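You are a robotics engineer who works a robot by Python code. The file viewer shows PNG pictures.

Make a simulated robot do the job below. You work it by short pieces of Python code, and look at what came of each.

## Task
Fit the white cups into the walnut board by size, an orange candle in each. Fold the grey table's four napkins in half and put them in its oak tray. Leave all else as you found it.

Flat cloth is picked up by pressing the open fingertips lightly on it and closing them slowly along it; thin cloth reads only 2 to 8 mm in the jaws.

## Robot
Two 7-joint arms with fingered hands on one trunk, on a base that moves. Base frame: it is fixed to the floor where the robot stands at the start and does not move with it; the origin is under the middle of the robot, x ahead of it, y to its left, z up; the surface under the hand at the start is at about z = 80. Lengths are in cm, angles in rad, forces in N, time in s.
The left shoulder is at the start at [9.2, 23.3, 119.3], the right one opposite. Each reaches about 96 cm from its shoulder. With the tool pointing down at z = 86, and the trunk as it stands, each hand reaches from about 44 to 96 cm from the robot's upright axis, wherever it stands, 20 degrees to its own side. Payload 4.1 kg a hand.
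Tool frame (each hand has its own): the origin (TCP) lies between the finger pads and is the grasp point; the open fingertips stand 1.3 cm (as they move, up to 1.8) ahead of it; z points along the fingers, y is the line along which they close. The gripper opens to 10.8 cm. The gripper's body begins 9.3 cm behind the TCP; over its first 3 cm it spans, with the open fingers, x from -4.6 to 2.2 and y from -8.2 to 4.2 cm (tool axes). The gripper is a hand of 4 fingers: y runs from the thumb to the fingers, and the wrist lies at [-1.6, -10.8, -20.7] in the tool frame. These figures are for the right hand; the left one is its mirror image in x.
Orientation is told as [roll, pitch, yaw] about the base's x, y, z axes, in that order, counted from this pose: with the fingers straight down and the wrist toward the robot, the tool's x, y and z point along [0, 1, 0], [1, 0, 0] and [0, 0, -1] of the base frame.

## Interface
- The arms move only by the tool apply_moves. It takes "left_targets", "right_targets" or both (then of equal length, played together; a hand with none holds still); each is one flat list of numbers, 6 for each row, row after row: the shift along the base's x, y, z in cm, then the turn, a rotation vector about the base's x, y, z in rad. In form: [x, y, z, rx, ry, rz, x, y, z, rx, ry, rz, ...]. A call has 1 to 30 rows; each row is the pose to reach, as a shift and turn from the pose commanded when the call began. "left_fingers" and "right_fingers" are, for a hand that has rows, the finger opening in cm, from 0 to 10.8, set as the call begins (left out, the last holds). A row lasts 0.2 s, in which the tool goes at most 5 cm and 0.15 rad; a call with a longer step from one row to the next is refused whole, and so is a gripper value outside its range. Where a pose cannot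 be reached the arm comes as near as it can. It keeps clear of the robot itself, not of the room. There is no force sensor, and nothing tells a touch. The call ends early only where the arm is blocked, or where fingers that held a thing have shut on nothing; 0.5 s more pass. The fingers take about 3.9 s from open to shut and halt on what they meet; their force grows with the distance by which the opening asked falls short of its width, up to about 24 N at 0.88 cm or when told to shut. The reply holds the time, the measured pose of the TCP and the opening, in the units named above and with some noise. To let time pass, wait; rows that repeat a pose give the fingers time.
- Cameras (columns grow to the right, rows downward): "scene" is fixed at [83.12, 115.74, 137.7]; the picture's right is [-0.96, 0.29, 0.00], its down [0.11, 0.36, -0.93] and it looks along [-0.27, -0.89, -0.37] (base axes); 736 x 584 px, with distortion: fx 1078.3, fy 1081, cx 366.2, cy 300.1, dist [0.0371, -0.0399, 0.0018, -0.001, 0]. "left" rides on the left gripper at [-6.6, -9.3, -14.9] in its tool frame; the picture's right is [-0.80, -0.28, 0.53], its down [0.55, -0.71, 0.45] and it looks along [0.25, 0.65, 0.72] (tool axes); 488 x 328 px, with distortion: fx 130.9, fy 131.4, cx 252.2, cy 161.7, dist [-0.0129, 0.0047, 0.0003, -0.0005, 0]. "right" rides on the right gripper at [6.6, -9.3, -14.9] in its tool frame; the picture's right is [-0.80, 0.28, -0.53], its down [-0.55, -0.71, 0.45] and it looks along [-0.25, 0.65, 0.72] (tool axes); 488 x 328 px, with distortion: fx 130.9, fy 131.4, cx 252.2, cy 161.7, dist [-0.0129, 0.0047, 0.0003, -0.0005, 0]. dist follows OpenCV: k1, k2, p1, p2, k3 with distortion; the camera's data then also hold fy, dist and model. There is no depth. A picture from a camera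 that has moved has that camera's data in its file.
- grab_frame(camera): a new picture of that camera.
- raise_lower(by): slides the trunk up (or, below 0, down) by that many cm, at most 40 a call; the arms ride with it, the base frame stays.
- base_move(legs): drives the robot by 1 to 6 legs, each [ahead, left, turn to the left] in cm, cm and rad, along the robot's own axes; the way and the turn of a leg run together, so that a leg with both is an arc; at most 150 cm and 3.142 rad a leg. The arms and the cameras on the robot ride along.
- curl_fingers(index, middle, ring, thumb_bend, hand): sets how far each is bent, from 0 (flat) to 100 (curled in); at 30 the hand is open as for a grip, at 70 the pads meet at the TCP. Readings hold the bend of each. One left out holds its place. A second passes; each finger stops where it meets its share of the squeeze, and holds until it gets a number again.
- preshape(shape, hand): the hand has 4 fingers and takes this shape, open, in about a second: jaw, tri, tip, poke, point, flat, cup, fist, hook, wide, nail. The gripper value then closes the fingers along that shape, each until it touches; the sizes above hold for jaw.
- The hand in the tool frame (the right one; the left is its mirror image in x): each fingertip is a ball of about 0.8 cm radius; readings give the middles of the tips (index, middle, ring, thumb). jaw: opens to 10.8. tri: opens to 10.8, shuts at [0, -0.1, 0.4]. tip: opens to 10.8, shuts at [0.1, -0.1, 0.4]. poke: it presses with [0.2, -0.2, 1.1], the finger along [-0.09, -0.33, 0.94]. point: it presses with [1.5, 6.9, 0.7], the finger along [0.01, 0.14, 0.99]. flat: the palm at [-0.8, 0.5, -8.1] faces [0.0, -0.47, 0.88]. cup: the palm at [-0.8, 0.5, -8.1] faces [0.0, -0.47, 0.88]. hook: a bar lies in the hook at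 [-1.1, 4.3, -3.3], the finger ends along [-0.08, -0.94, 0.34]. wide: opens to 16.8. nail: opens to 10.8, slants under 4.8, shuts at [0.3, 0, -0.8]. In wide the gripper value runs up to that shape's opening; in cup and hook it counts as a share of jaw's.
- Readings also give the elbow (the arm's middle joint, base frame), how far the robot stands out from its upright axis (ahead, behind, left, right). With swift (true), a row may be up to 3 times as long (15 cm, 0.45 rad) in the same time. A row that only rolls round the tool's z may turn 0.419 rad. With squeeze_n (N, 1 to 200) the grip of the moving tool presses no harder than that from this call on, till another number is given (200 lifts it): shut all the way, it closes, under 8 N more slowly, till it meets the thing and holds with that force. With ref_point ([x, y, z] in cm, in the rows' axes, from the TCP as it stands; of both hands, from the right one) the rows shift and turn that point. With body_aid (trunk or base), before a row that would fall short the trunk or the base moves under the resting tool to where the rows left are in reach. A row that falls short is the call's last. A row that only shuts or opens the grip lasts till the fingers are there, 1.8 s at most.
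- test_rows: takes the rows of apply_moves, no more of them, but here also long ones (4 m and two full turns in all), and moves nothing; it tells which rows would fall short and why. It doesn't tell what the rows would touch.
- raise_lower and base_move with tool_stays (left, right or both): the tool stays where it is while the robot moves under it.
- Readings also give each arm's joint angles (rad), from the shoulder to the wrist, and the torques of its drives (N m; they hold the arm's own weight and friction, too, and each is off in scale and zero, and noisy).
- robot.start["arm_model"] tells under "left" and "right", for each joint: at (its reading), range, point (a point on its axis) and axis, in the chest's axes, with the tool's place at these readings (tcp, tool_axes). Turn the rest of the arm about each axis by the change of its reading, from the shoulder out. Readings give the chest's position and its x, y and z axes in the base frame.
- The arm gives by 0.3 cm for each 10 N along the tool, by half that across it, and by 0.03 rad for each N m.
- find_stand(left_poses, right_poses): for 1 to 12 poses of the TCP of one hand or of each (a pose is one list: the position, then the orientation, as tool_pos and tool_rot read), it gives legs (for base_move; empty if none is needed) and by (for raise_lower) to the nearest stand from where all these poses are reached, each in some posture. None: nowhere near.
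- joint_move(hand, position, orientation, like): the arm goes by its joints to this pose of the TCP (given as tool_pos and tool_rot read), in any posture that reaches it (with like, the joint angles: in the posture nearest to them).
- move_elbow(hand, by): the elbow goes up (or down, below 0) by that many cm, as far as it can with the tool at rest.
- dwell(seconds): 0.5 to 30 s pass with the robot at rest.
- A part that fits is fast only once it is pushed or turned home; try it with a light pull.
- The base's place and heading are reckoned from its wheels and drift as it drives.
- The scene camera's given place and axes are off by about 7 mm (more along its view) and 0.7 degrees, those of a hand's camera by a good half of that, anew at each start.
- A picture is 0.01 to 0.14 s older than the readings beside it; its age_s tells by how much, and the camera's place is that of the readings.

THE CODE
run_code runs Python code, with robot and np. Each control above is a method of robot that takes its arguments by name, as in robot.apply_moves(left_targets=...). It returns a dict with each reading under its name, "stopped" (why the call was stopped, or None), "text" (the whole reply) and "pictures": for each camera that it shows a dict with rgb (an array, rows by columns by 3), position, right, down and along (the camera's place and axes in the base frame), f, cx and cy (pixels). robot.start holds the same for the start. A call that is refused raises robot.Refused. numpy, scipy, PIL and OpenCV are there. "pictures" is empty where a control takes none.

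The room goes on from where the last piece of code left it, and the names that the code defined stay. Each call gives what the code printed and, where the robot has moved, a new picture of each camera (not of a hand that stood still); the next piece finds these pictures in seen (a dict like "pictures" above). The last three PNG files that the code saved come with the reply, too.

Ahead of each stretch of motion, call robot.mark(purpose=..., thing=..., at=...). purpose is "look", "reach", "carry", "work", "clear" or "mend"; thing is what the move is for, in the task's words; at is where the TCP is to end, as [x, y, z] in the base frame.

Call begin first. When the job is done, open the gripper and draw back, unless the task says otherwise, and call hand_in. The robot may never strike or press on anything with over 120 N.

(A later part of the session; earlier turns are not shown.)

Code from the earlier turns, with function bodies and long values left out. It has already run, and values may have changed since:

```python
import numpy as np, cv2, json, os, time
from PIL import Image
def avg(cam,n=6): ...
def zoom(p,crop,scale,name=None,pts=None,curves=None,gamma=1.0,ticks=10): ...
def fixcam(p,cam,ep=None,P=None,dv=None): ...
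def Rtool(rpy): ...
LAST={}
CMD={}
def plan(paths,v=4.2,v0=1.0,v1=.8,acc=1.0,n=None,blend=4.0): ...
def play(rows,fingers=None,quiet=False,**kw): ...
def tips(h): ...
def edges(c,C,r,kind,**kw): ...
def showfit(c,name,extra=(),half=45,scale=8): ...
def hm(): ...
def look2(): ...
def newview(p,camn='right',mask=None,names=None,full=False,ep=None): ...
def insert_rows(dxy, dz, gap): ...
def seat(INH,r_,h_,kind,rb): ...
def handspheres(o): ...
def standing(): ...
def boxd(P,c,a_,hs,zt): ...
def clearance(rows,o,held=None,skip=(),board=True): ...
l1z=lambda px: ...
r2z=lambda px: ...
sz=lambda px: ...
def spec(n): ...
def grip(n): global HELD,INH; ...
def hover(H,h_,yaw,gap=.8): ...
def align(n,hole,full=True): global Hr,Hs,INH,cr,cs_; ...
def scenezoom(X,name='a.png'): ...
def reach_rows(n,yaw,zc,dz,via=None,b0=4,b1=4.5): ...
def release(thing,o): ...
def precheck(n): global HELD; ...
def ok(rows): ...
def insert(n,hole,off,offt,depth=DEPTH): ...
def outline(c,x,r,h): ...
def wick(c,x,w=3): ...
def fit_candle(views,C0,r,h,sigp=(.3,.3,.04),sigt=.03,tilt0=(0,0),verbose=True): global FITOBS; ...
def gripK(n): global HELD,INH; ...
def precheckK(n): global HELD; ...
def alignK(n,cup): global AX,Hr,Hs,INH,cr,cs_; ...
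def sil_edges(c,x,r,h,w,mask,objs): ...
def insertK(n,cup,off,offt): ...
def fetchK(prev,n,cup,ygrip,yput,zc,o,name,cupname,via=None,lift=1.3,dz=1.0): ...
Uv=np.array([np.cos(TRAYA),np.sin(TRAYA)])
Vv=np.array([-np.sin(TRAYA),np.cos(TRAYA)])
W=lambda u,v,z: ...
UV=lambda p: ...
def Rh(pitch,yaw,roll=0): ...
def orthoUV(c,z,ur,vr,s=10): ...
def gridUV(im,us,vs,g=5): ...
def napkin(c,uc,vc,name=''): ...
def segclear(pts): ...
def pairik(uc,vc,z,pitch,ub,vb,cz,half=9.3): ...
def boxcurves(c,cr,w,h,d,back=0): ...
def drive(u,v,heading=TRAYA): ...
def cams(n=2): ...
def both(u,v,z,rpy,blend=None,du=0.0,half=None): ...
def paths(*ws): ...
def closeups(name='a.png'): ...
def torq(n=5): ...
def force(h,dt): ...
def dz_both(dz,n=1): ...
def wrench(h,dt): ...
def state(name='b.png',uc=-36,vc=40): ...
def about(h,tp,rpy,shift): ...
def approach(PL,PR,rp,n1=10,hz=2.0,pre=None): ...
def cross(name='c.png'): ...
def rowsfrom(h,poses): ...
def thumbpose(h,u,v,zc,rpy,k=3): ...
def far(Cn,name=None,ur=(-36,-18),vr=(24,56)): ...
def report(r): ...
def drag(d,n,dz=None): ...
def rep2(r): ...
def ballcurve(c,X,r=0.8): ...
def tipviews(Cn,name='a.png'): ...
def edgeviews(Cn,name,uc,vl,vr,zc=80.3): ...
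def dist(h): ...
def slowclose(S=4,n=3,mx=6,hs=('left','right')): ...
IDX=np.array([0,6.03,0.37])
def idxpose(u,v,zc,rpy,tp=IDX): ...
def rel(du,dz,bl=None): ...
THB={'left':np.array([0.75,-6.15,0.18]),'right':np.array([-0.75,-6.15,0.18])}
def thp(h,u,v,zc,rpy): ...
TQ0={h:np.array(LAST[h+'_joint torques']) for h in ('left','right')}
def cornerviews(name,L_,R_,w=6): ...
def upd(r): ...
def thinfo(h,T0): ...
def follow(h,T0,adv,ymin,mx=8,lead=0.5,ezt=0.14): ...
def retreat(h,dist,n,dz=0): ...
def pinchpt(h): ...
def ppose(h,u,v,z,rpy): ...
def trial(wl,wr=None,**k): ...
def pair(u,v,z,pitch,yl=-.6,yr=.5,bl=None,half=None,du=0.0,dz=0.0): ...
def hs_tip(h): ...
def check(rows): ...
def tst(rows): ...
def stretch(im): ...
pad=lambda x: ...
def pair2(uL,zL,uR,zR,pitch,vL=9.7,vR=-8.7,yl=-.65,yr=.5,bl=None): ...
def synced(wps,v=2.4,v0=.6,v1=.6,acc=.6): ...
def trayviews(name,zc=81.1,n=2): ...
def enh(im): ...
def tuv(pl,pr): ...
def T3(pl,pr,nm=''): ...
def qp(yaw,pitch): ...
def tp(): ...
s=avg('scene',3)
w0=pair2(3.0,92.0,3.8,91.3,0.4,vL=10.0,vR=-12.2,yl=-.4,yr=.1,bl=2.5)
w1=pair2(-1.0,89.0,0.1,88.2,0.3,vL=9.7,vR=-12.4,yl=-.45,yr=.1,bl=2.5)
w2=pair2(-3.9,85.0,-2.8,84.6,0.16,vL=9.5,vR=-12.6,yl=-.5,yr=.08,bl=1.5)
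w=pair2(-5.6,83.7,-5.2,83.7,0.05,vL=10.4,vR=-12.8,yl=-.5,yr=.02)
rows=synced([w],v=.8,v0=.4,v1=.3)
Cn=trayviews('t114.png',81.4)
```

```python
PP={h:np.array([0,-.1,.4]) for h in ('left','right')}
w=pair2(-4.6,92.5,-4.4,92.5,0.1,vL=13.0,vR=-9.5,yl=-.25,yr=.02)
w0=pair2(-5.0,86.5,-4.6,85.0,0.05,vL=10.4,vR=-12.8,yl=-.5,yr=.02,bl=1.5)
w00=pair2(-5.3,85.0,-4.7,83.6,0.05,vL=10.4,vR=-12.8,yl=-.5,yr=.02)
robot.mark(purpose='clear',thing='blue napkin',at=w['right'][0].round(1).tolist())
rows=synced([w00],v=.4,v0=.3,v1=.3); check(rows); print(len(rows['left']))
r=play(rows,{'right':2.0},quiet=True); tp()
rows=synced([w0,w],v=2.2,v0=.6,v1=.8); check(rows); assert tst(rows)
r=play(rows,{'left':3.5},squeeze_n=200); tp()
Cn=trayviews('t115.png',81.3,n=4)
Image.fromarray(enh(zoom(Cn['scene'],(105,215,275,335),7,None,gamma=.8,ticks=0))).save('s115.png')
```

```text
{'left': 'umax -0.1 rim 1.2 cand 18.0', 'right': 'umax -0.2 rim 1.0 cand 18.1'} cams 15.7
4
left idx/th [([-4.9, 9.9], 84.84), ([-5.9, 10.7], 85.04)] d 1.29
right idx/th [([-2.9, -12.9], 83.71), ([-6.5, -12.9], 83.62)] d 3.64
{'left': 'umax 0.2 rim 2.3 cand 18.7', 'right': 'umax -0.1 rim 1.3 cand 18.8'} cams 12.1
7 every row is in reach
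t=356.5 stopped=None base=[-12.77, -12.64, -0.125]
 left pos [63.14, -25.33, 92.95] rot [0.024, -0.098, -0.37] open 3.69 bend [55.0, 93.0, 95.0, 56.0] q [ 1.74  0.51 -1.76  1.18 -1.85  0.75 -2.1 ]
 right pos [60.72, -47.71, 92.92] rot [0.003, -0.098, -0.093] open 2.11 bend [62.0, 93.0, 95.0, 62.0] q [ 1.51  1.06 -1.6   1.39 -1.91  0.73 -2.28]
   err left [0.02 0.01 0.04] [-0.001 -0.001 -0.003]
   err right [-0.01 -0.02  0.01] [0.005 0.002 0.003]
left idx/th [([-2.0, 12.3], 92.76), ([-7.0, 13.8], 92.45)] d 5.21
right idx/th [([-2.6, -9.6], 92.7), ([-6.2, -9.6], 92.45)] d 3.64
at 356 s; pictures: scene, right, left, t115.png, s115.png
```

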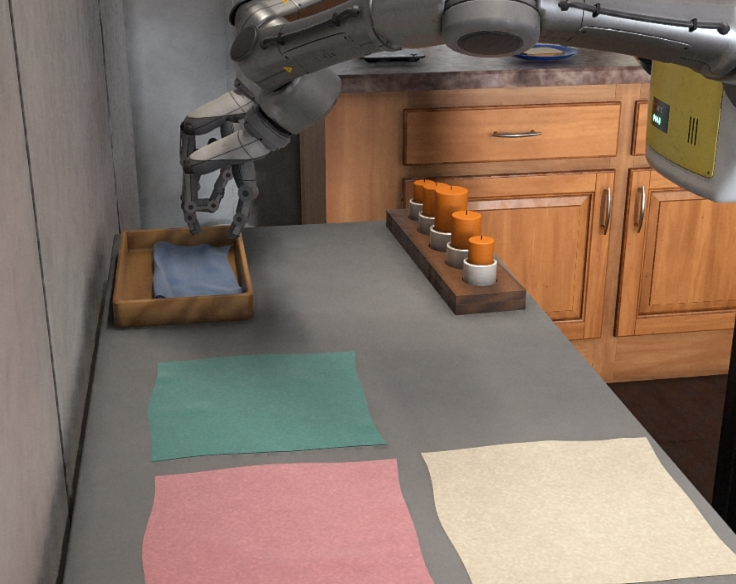

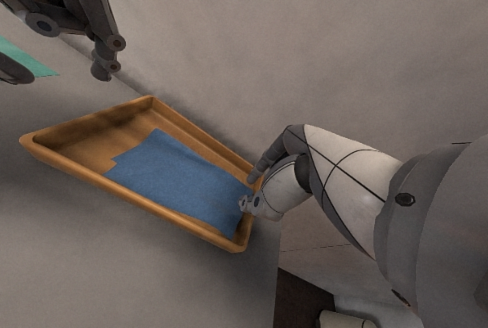

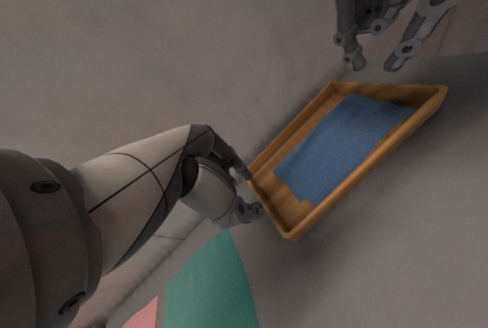

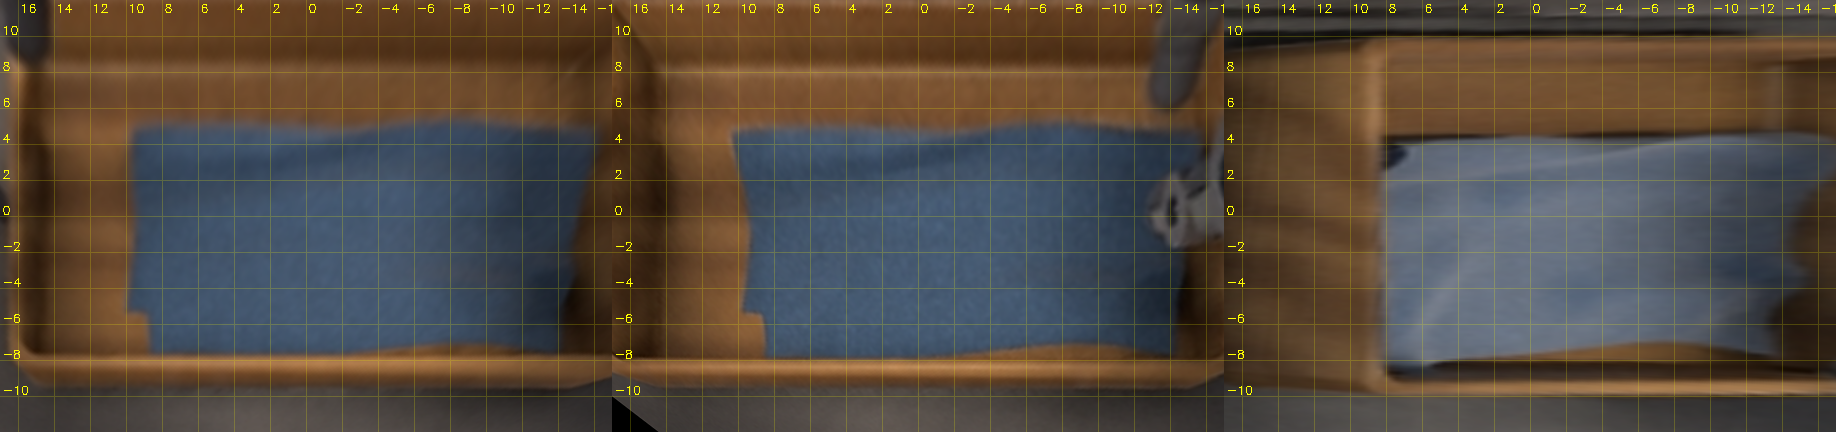

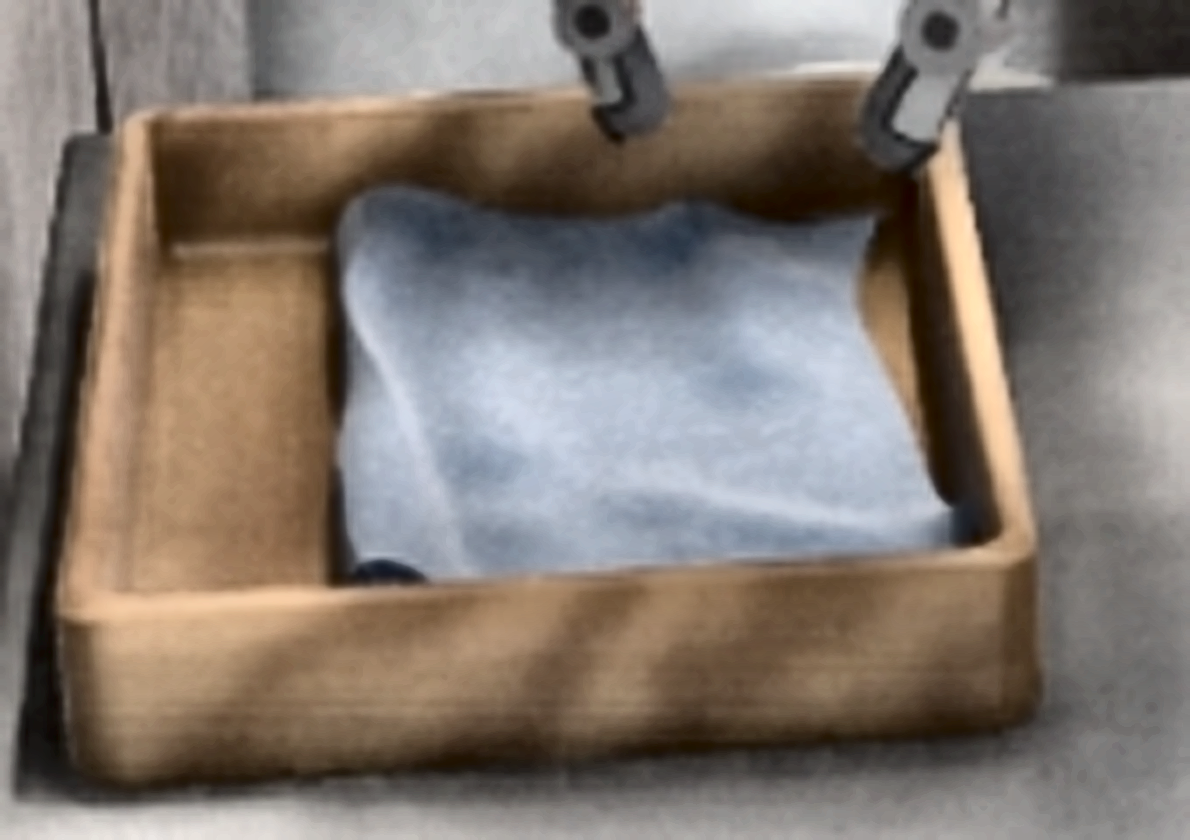

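```python
print(IDX,THB)
robot.mark(purpose='work',thing='blue napkin',at=W(-3,8,82).round(1).tolist())
r=robot.curl_fingers(index=30,middle=100,ring=100,thumb_bend=80,hand='left'); upd(r); print(r['left_fingertips'],r['left_bend'],r['left_shape'])
ft=np.array(r['left_fingertips']); qL=qp(-.1,-.1)
pL=W(0.5,7.3,82.4)-Rtool(qL)@ft[0]
print('thumb',UV((pL+Rtool(qL)@ft[3])[:2]),(pL+Rtool(qL)@ft[3])[2])
rows=plan({'left':[(pL+[0,0,3],qL,2),(pL,qL)]},v=2.4,v0=.8,v1=.3); check(rows); tst(rows)
```

```text
[0.   6.03 0.37] {'left': array([ 0.75, -6.15,  0.18]), 'right': array([-0.75, -6.15,  0.18])}
[[-0.81, 5.37, 0.61], [0.98, -0.73, -6.19], [2.67, -1.04, -6.77], [-0.42, 1.14, -0.64]] [35.0, 100.0, 100.0, 81.0] fingers
thumb [-3.52430852  8.11034698] 84.06005382390813
{'left': 'umax 1.2 rim 1.4 cand 21.8'} cams 0.0
7 every row is in reach
at 358 s; pictures: scene, left
```

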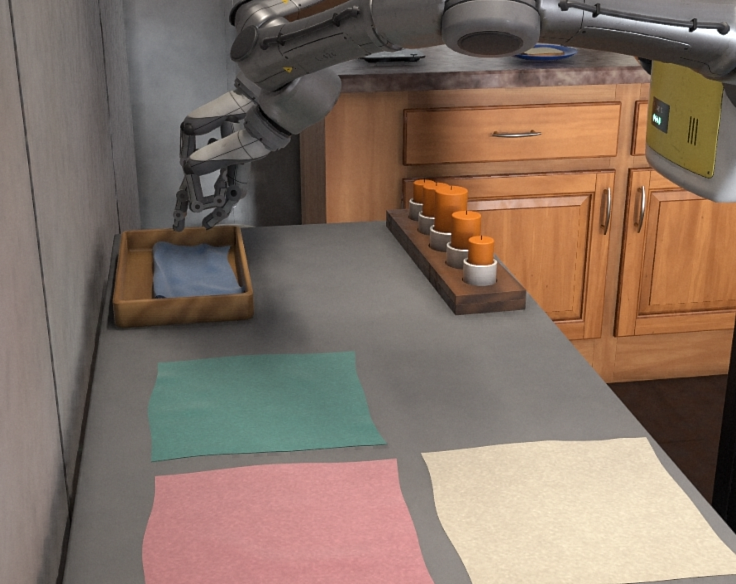

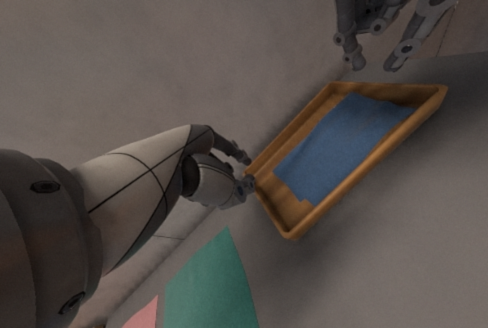

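```python
ft0=np.array([-.85,6.05,.42])
pL=W(0.5,7.3,82.3)-Rtool(qL)@ft0
rows=plan({'left':[(pL+[0,0,3],qL,2),(pL,qL)]},v=2.4,v0=.8,v1=.3)
r=play(rows); print(LAST['left_fingertips'],LAST['left_bend']); tp()
TQ0['left']=np.array(LAST['left_joint torques'])
def press(hs,k,zs,n=2):
    rows={}
    for h in hs:
        dz=zs[h]-tips(h)[k][2]; rows[h]=np.linspace(1/n,1,n)[:,None]*np.r_[0,0,dz,0,0,0]
    r=play(rows,quiet=True)
    for h in hs:
        print(h,'tip z %.2f'%tips(h)[k][2],'ez %.2f'%(LAST[h+'_tool_pos'][2]-CMD[h][0][2]),LAST[h+'_fingertips'][k],'F',wrench(h,np.array(LAST[h+'_joint torques'])-TQ0[h])[:3].round(1))
press(['left'],0,{'left':81.65})
Cn=cams(2); tipviews(Cn,'a116.png')
```

```text
t=359.5 stopped=None base=[-12.77, -12.63, -0.125]
 left pos [61.78, -29.43, 83.26] rot [-0.01, 0.101, -0.216] open 3.42 bend [30.0, 100.0, 100.0, 85.0] q [ 1.59  0.27 -1.73  0.82 -1.69  0.86 -2.2 ]
   err left [-0.04  0.02 -0.05] [0.    0.001 0.   ]
[[-0.88, 6.24, 0.36], [0.98, -0.73, -6.19], [2.67, -1.04, -6.77], [-0.65, 1.37, -0.81]] [30.0, 100.0, 100.0, 85.0]
left idx/th [([0.6, 7.3], 82.28), ([-4.0, 8.0], 83.93)] d 5.01
right idx/th [([-2.6, -9.5], 92.71), ([-6.2, -9.6], 92.46)] d 3.64
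left tip z 81.73 ez 0.02 [-0.88, 6.24, 0.36] F [-1.3  1.4  0.8]
at 360 s; pictures: scene, left, a116.png
```

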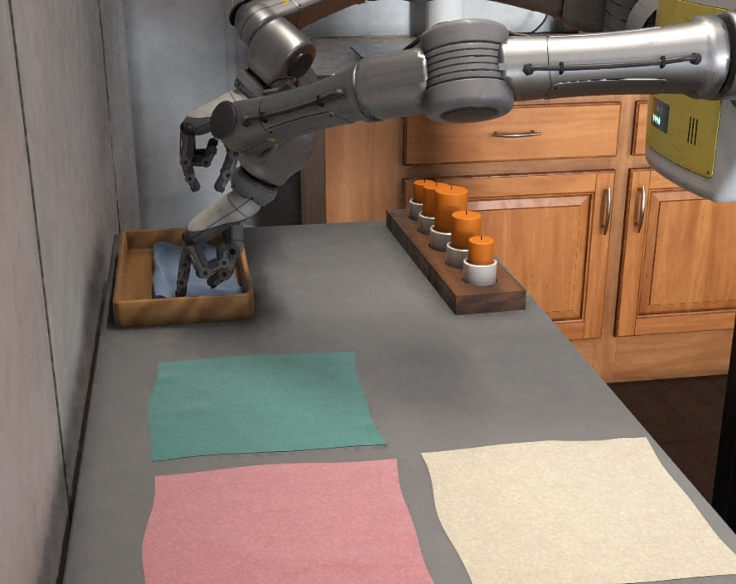

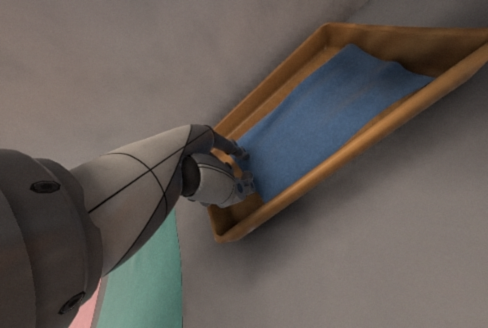

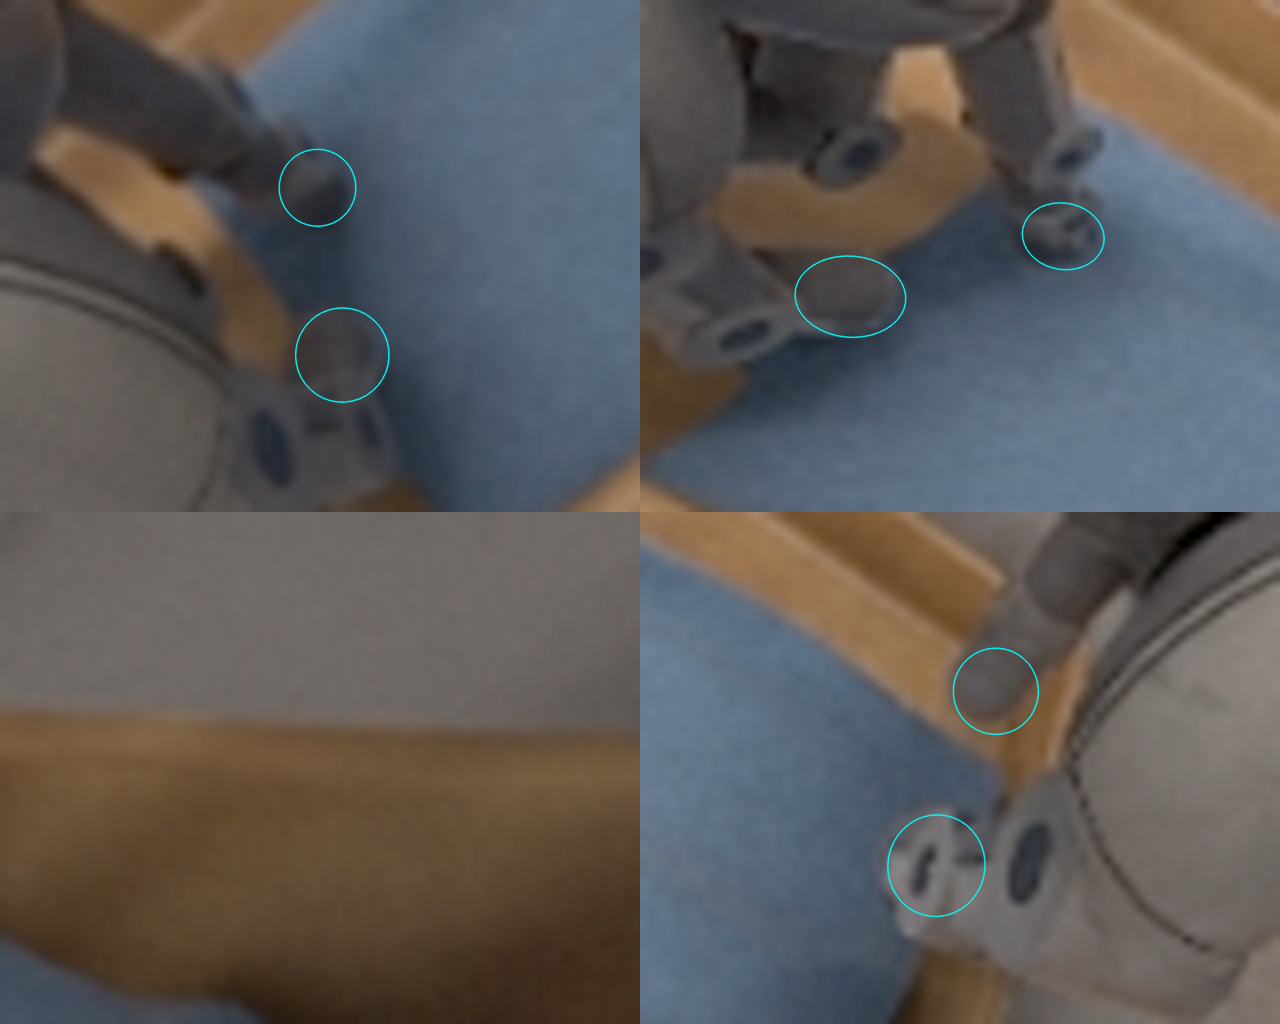

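```python
press(['left'],0,{'left':81.42})
def slide(d,n):
    f=np.linspace(1/n,1,n)[:,None]
    return {h:f*np.r_[Uv*x[0]+Vv*x[1],(x[2] if len(x)>2 else 0),0,0,0] for h,x in d.items()}
F=wrench('left',np.array(LAST['left_joint torques'])-TQ0['left'])[2]
if F<2 and LAST['left_tool_pos'][2]-CMD['left'][0][2]<.08:
    press(['left'],0,{'left':81.27},1)
r=play(slide({'left':(1.3,.4)},9),quiet=True); tp(); print(wrench('left',np.array(LAST['left_joint torques'])-TQ0['left'])[:3].round(1))
Cn=trayviews('t117.png',81.1,n=3)
```

```text
left tip z 81.50 ez 0.10 [-0.88, 6.24, 0.36] F [ 0.3 -0.5  1.1]
left idx/th [([1.9, 7.6], 81.45), ([-2.7, 8.4], 83.11)] d 4.94
right idx/th [([-2.6, -9.6], 92.72), ([-6.3, -9.6], 92.47)] d 3.64
[ 1.2 -1.3  3.9]
at 363 s; pictures: scene, left, t117.png
```

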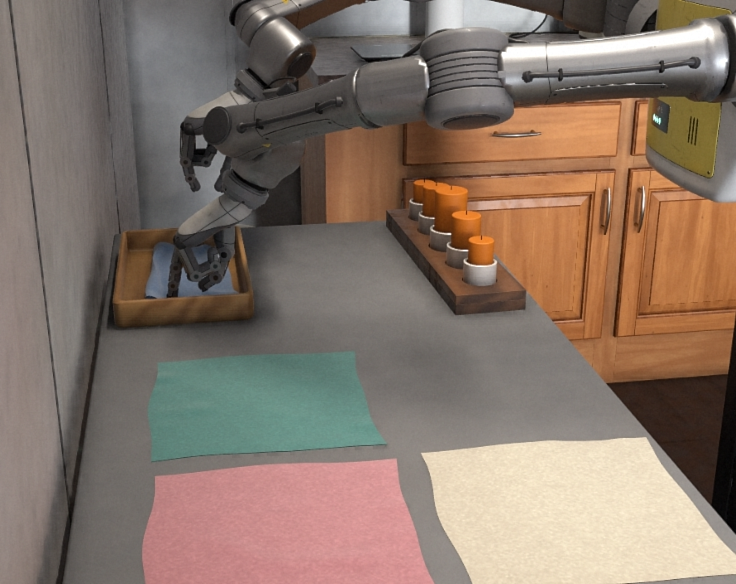

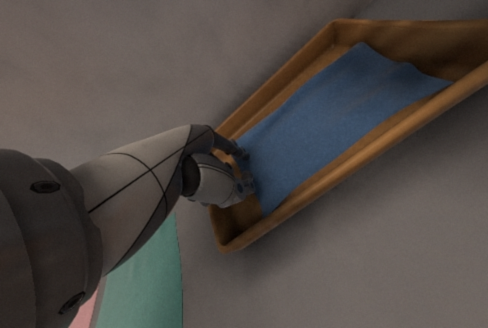

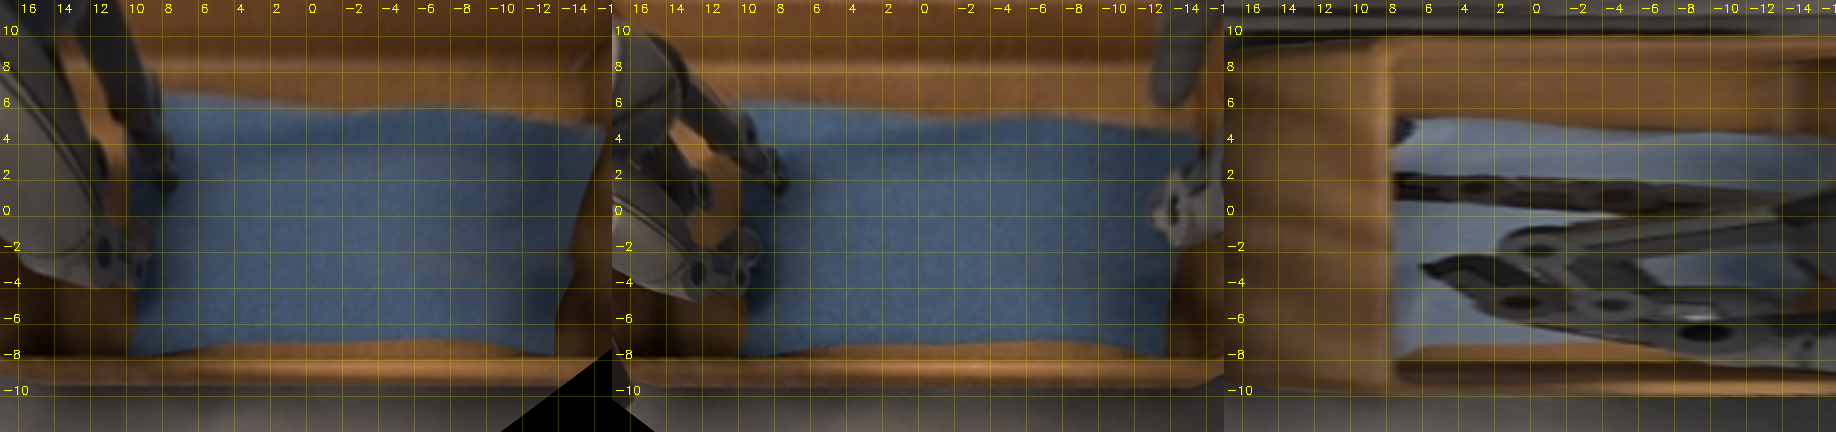

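```python
Cn=cams(10)
ims=[]
for k in ('left','right'):
    im,us,vs=orthoUV(Cn[k],81.05,(-9,9),(3,15),50); ims.append(gridUV((255*(im/255.)**.6).astype(np.uint8),us,vs,g=2))
Image.fromarray(np.concatenate(ims,1)).save('o118.png')
```

```text
at 363 s; pictures: o118.png
```

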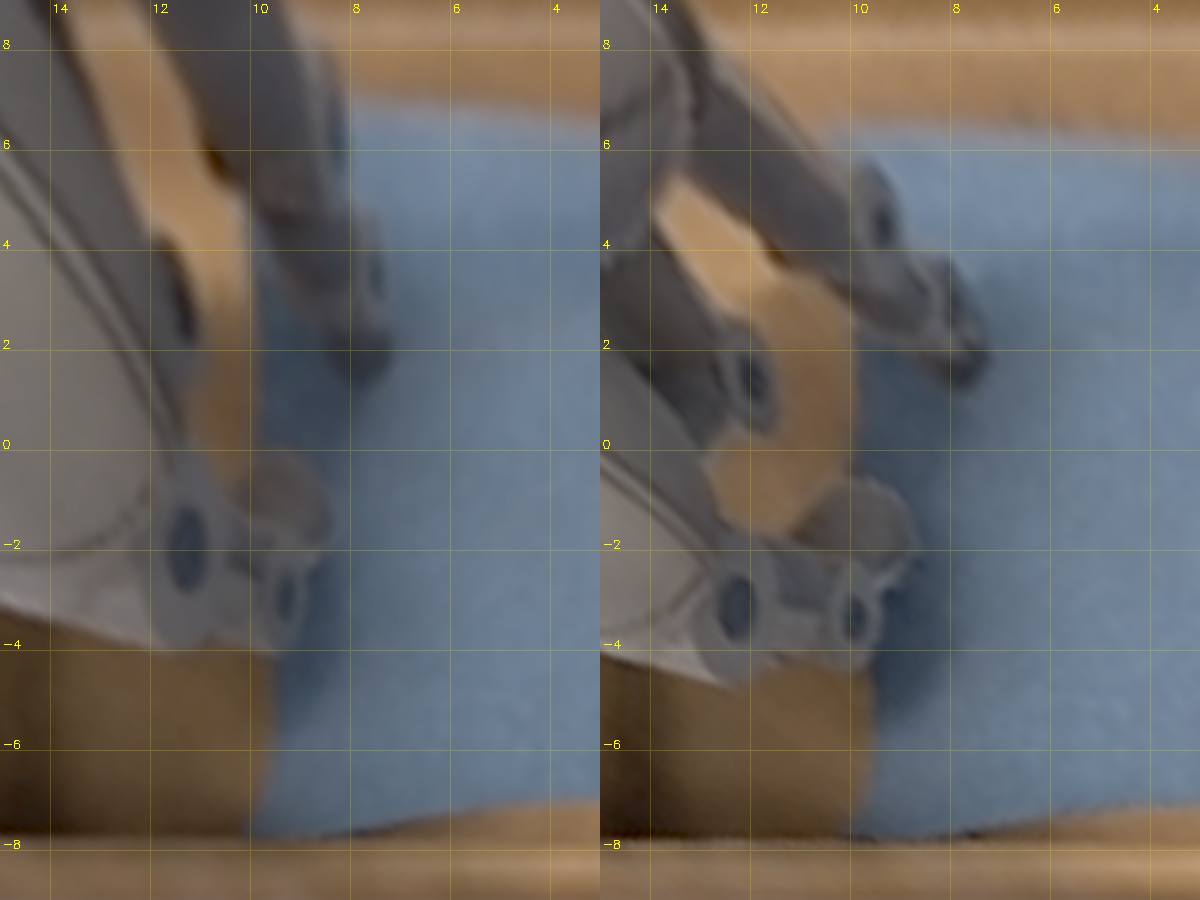

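```python
rows=slide({'left':(2.8,0.0)},12); rows['left'][:,2]=np.minimum(np.arange(1,13)*.25,.5); rows['left'][:2,:2]*=.3
check(rows)
r=play(rows,quiet=True); tp()
Cn=cams(6); Cn['scene']=fixcam(avg('scene',3),'scene')
ims=[]
for k in Cn:
    im,us,vs=orthoUV(Cn[k],81.05,(-9,9),(-1,15),36); ims.append(gridUV((255*(im/255.)**.6).astype(np.uint8),us,vs,g=2))
Image.fromarray(np.concatenate(ims,1)).save('o119.png')
```

```text
{'left': 'umax 4.6 rim 1.5 cand 22.0'} cams 0.0
left idx/th [([4.8, 7.7], 81.79), ([0.2, 8.4], 83.47)] d 4.94
right idx/th [([-2.6, -9.6], 92.71), ([-6.2, -9.6], 92.46)] d 3.64
at 366 s; pictures: scene, left, o119.png
```

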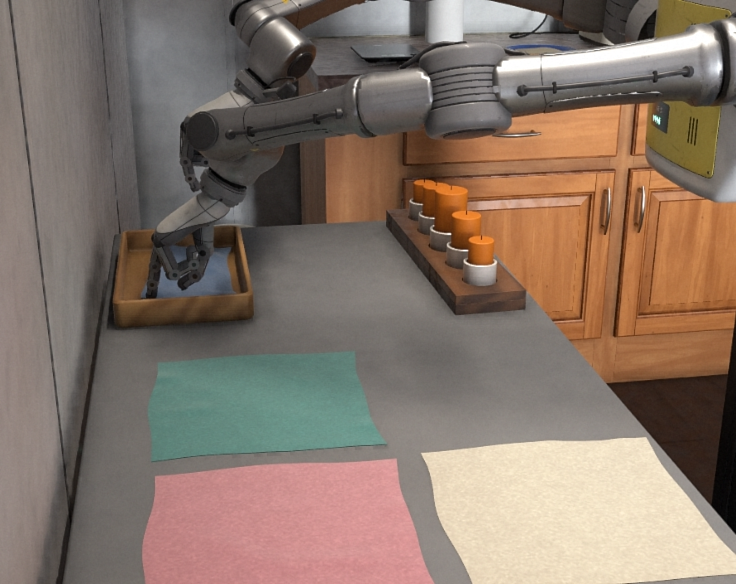

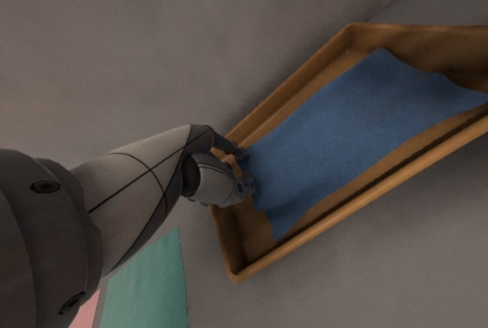

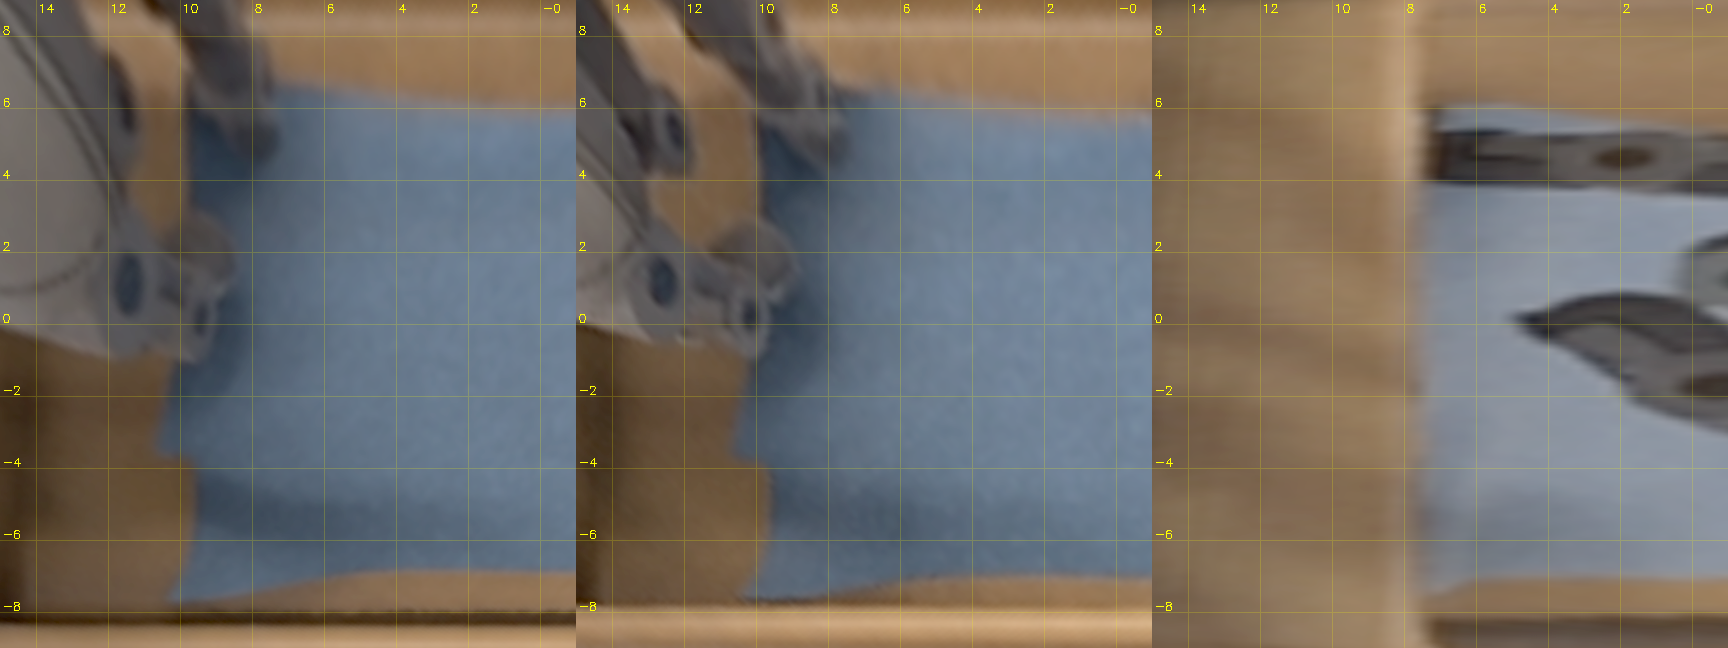

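```python
robot.mark(purpose='mend',thing='blue napkin corner',at=W(-12.5,9,82.4).round(1).tolist())
ft0=np.array(LAST['left_fingertips'][0])
p1=W(3.0,7.8,85.0)-Rtool(qL)@ft0; p2=W(-1.5,8.1,86.3)-Rtool(qL)@ft0
rows=plan({'left':[(p1,qL,1.5),(p2,qL)]},v=1.5,v0=.6,v1=.5); check(rows); assert tst(rows)
r=play(rows,{'left':10.8}); print(LAST['left_fingertips'],LAST['left_bend'],LAST['left_shape']); tp()
```

```text
{'left': 'umax 4.2 rim 2.1 cand 21.0'} cams 0.0
7 every row is in reach
t=367.6 stopped=None base=[-12.77, -12.64, -0.125]
 left pos [59.82, -28.34, 87.32] rot [-0.011, 0.099, -0.216] open 10.49 bend [30.0, 93.0, 95.0, 31.0] q [ 1.66  0.36 -1.73  1.   -1.71  0.9  -2.1 ]
   err left [-0.01  0.03  0.02] [-0.001 -0.     0.   ]
[[0.07, 6.03, 0.28], [0.85, -0.37, -5.09], [2.73, -0.8, -6.01], [0.64, -6.1, 0.18]] [30.0, 93.0, 95.0, 31.0] tip
left idx/th [([-1.5, 9.1], 86.44), ([-13.5, 10.9], 87.74)] d 12.14
right idx/th [([-2.6, -9.6], 92.69), ([-6.2, -9.6], 92.44)] d 3.64
at 368 s; pictures: scene, left
```

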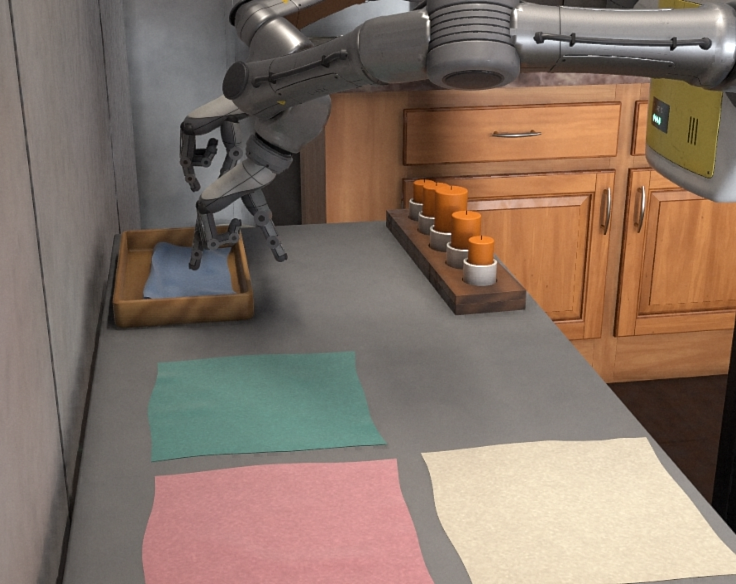

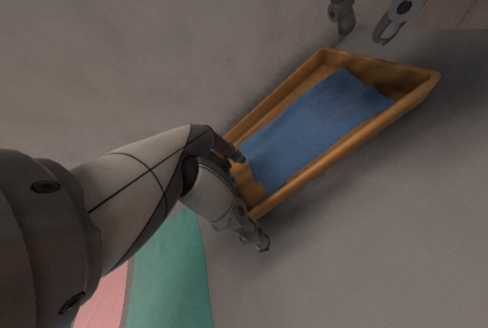

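```python
ft0=np.array([0.0,6.03,.33])
pL=W(-6.6,8.5,82.2)-Rtool(qL)@ft0
rows=plan({'left':[(pL+[0,0,3.3],qL,1.5),(pL,qL)]},v=2.0,v0=.6,v1=.3); assert tst(rows)
r=play(rows); tp(); TQ0['left']=np.array(LAST['left_joint torques'])
press(['left'],0,{'left':81.35})
Cn=cams(2); tipviews(Cn,'a120.png')
s=avg('scene',3); Image.fromarray(zoom(s,(195,225,335,335),8,None,gamma=.7,ticks=0)).save('s120.png')
```

```text
6 every row is in reach
t=369.8 stopped=None base=[-12.77, -12.64, -0.125]
 left pos [54.76, -28.23, 83.13] rot [-0.011, 0.099, -0.216] open 10.49 bend [30.0, 93.0, 95.0, 31.0] q [ 1.66  0.37 -1.79  1.19 -1.84  0.88 -1.86]
   err left [0.03 0.04 0.  ] [-0.001 -0.     0.   ]
left idx/th [([-6.6, 8.6], 82.25), ([-18.5, 10.4], 83.55)] d 12.14
right idx/th [([-2.6, -9.6], 92.7), ([-6.2, -9.6], 92.45)] d 3.64
left tip z 81.48 ez 0.13 [0.07, 6.03, 0.28] F [ 4.2 -3.8  0.3]
at 370 s; pictures: scene, left, a120.png, s120.png
```

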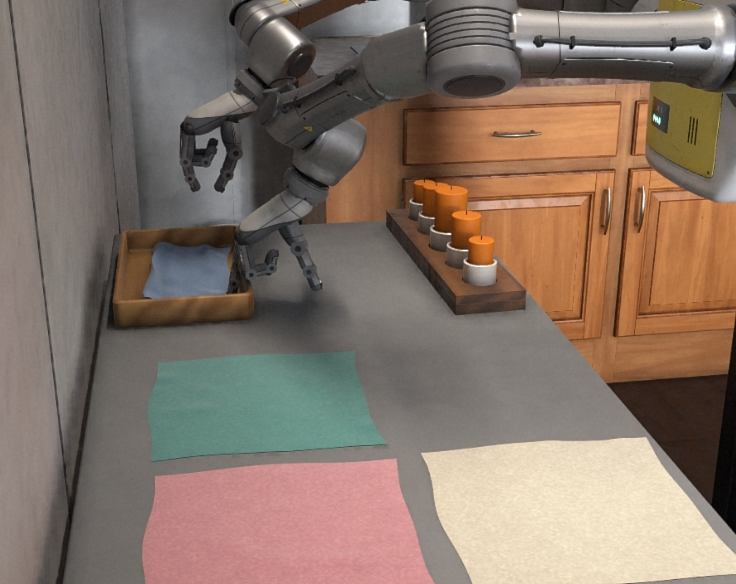

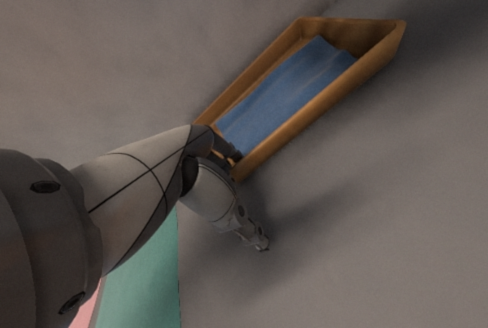

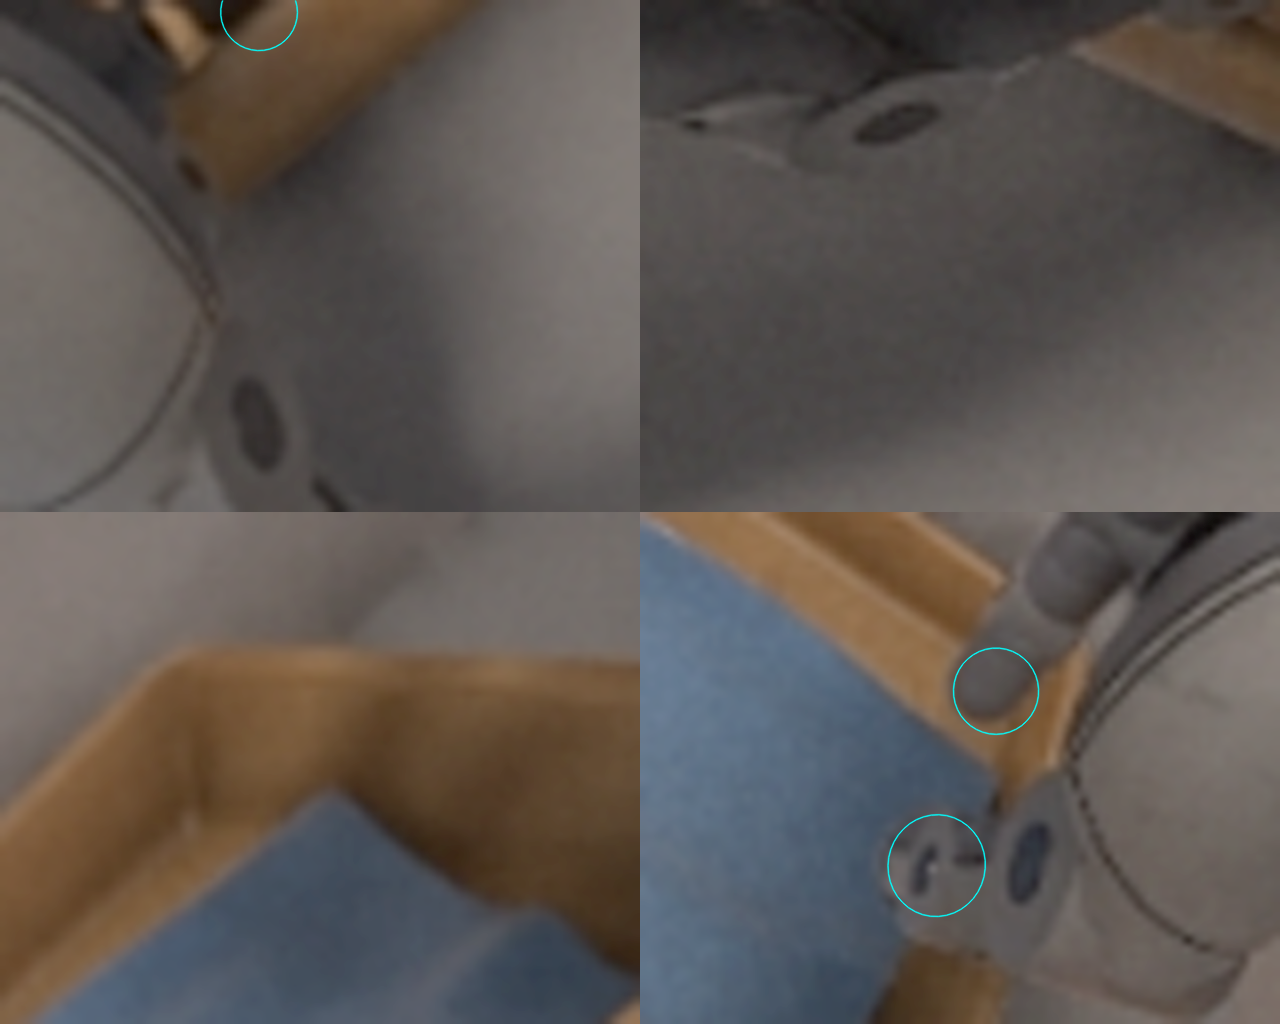

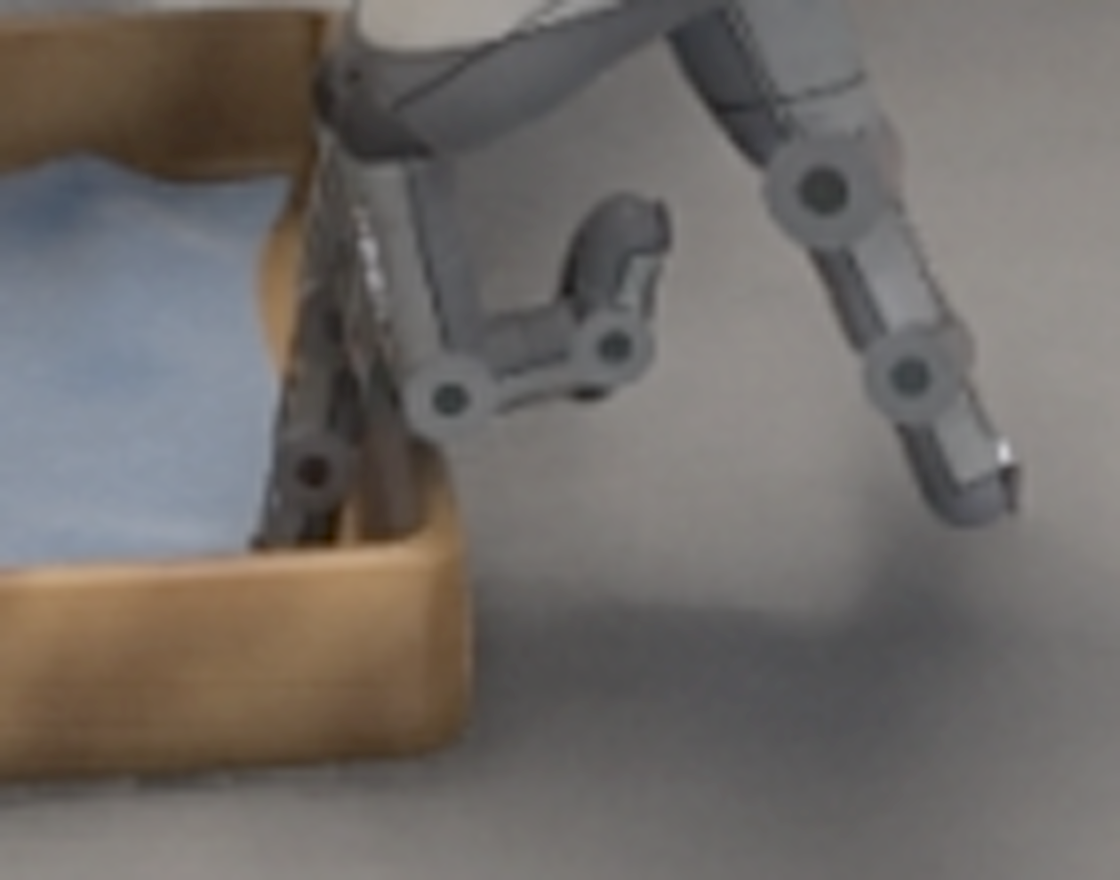

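```python
rows=slide({'left':(2.3,0.0)},15); rows['left'][:,2]=-.06
r=play(rows,quiet=True); tp(); print(wrench('left',np.array(LAST['left_joint torques'])-TQ0['left'])[:3].round(1))
Cn=cams(6); Cn['scene']=fixcam(avg('scene',4),'scene')
ims=[]
for k in Cn:
    im,us,vs=orthoUV(Cn[k],81.05,(-10,9),(-4,15),32); ims.append(gridUV((255*(im/255.)**.6).astype(np.uint8),us,vs,g=2))
Image.fromarray(np.concatenate(ims,1)).save('o121.png')
Image.fromarray(enh(zoom(Cn['scene'],(105,215,275,335),7,None,gamma=.8,ticks=0))).save('s121.png')
```

```text
left idx/th [([-3.9, 8.5], 81.39), ([-16.2, 10.4], 82.65)] d 12.47
right idx/th [([-2.6, -9.6], 92.72), ([-6.3, -9.6], 92.47)] d 3.64
[ 2.4 -1.9  3.1]
at 374 s; pictures: scene, left, o121.png, s121.png
```

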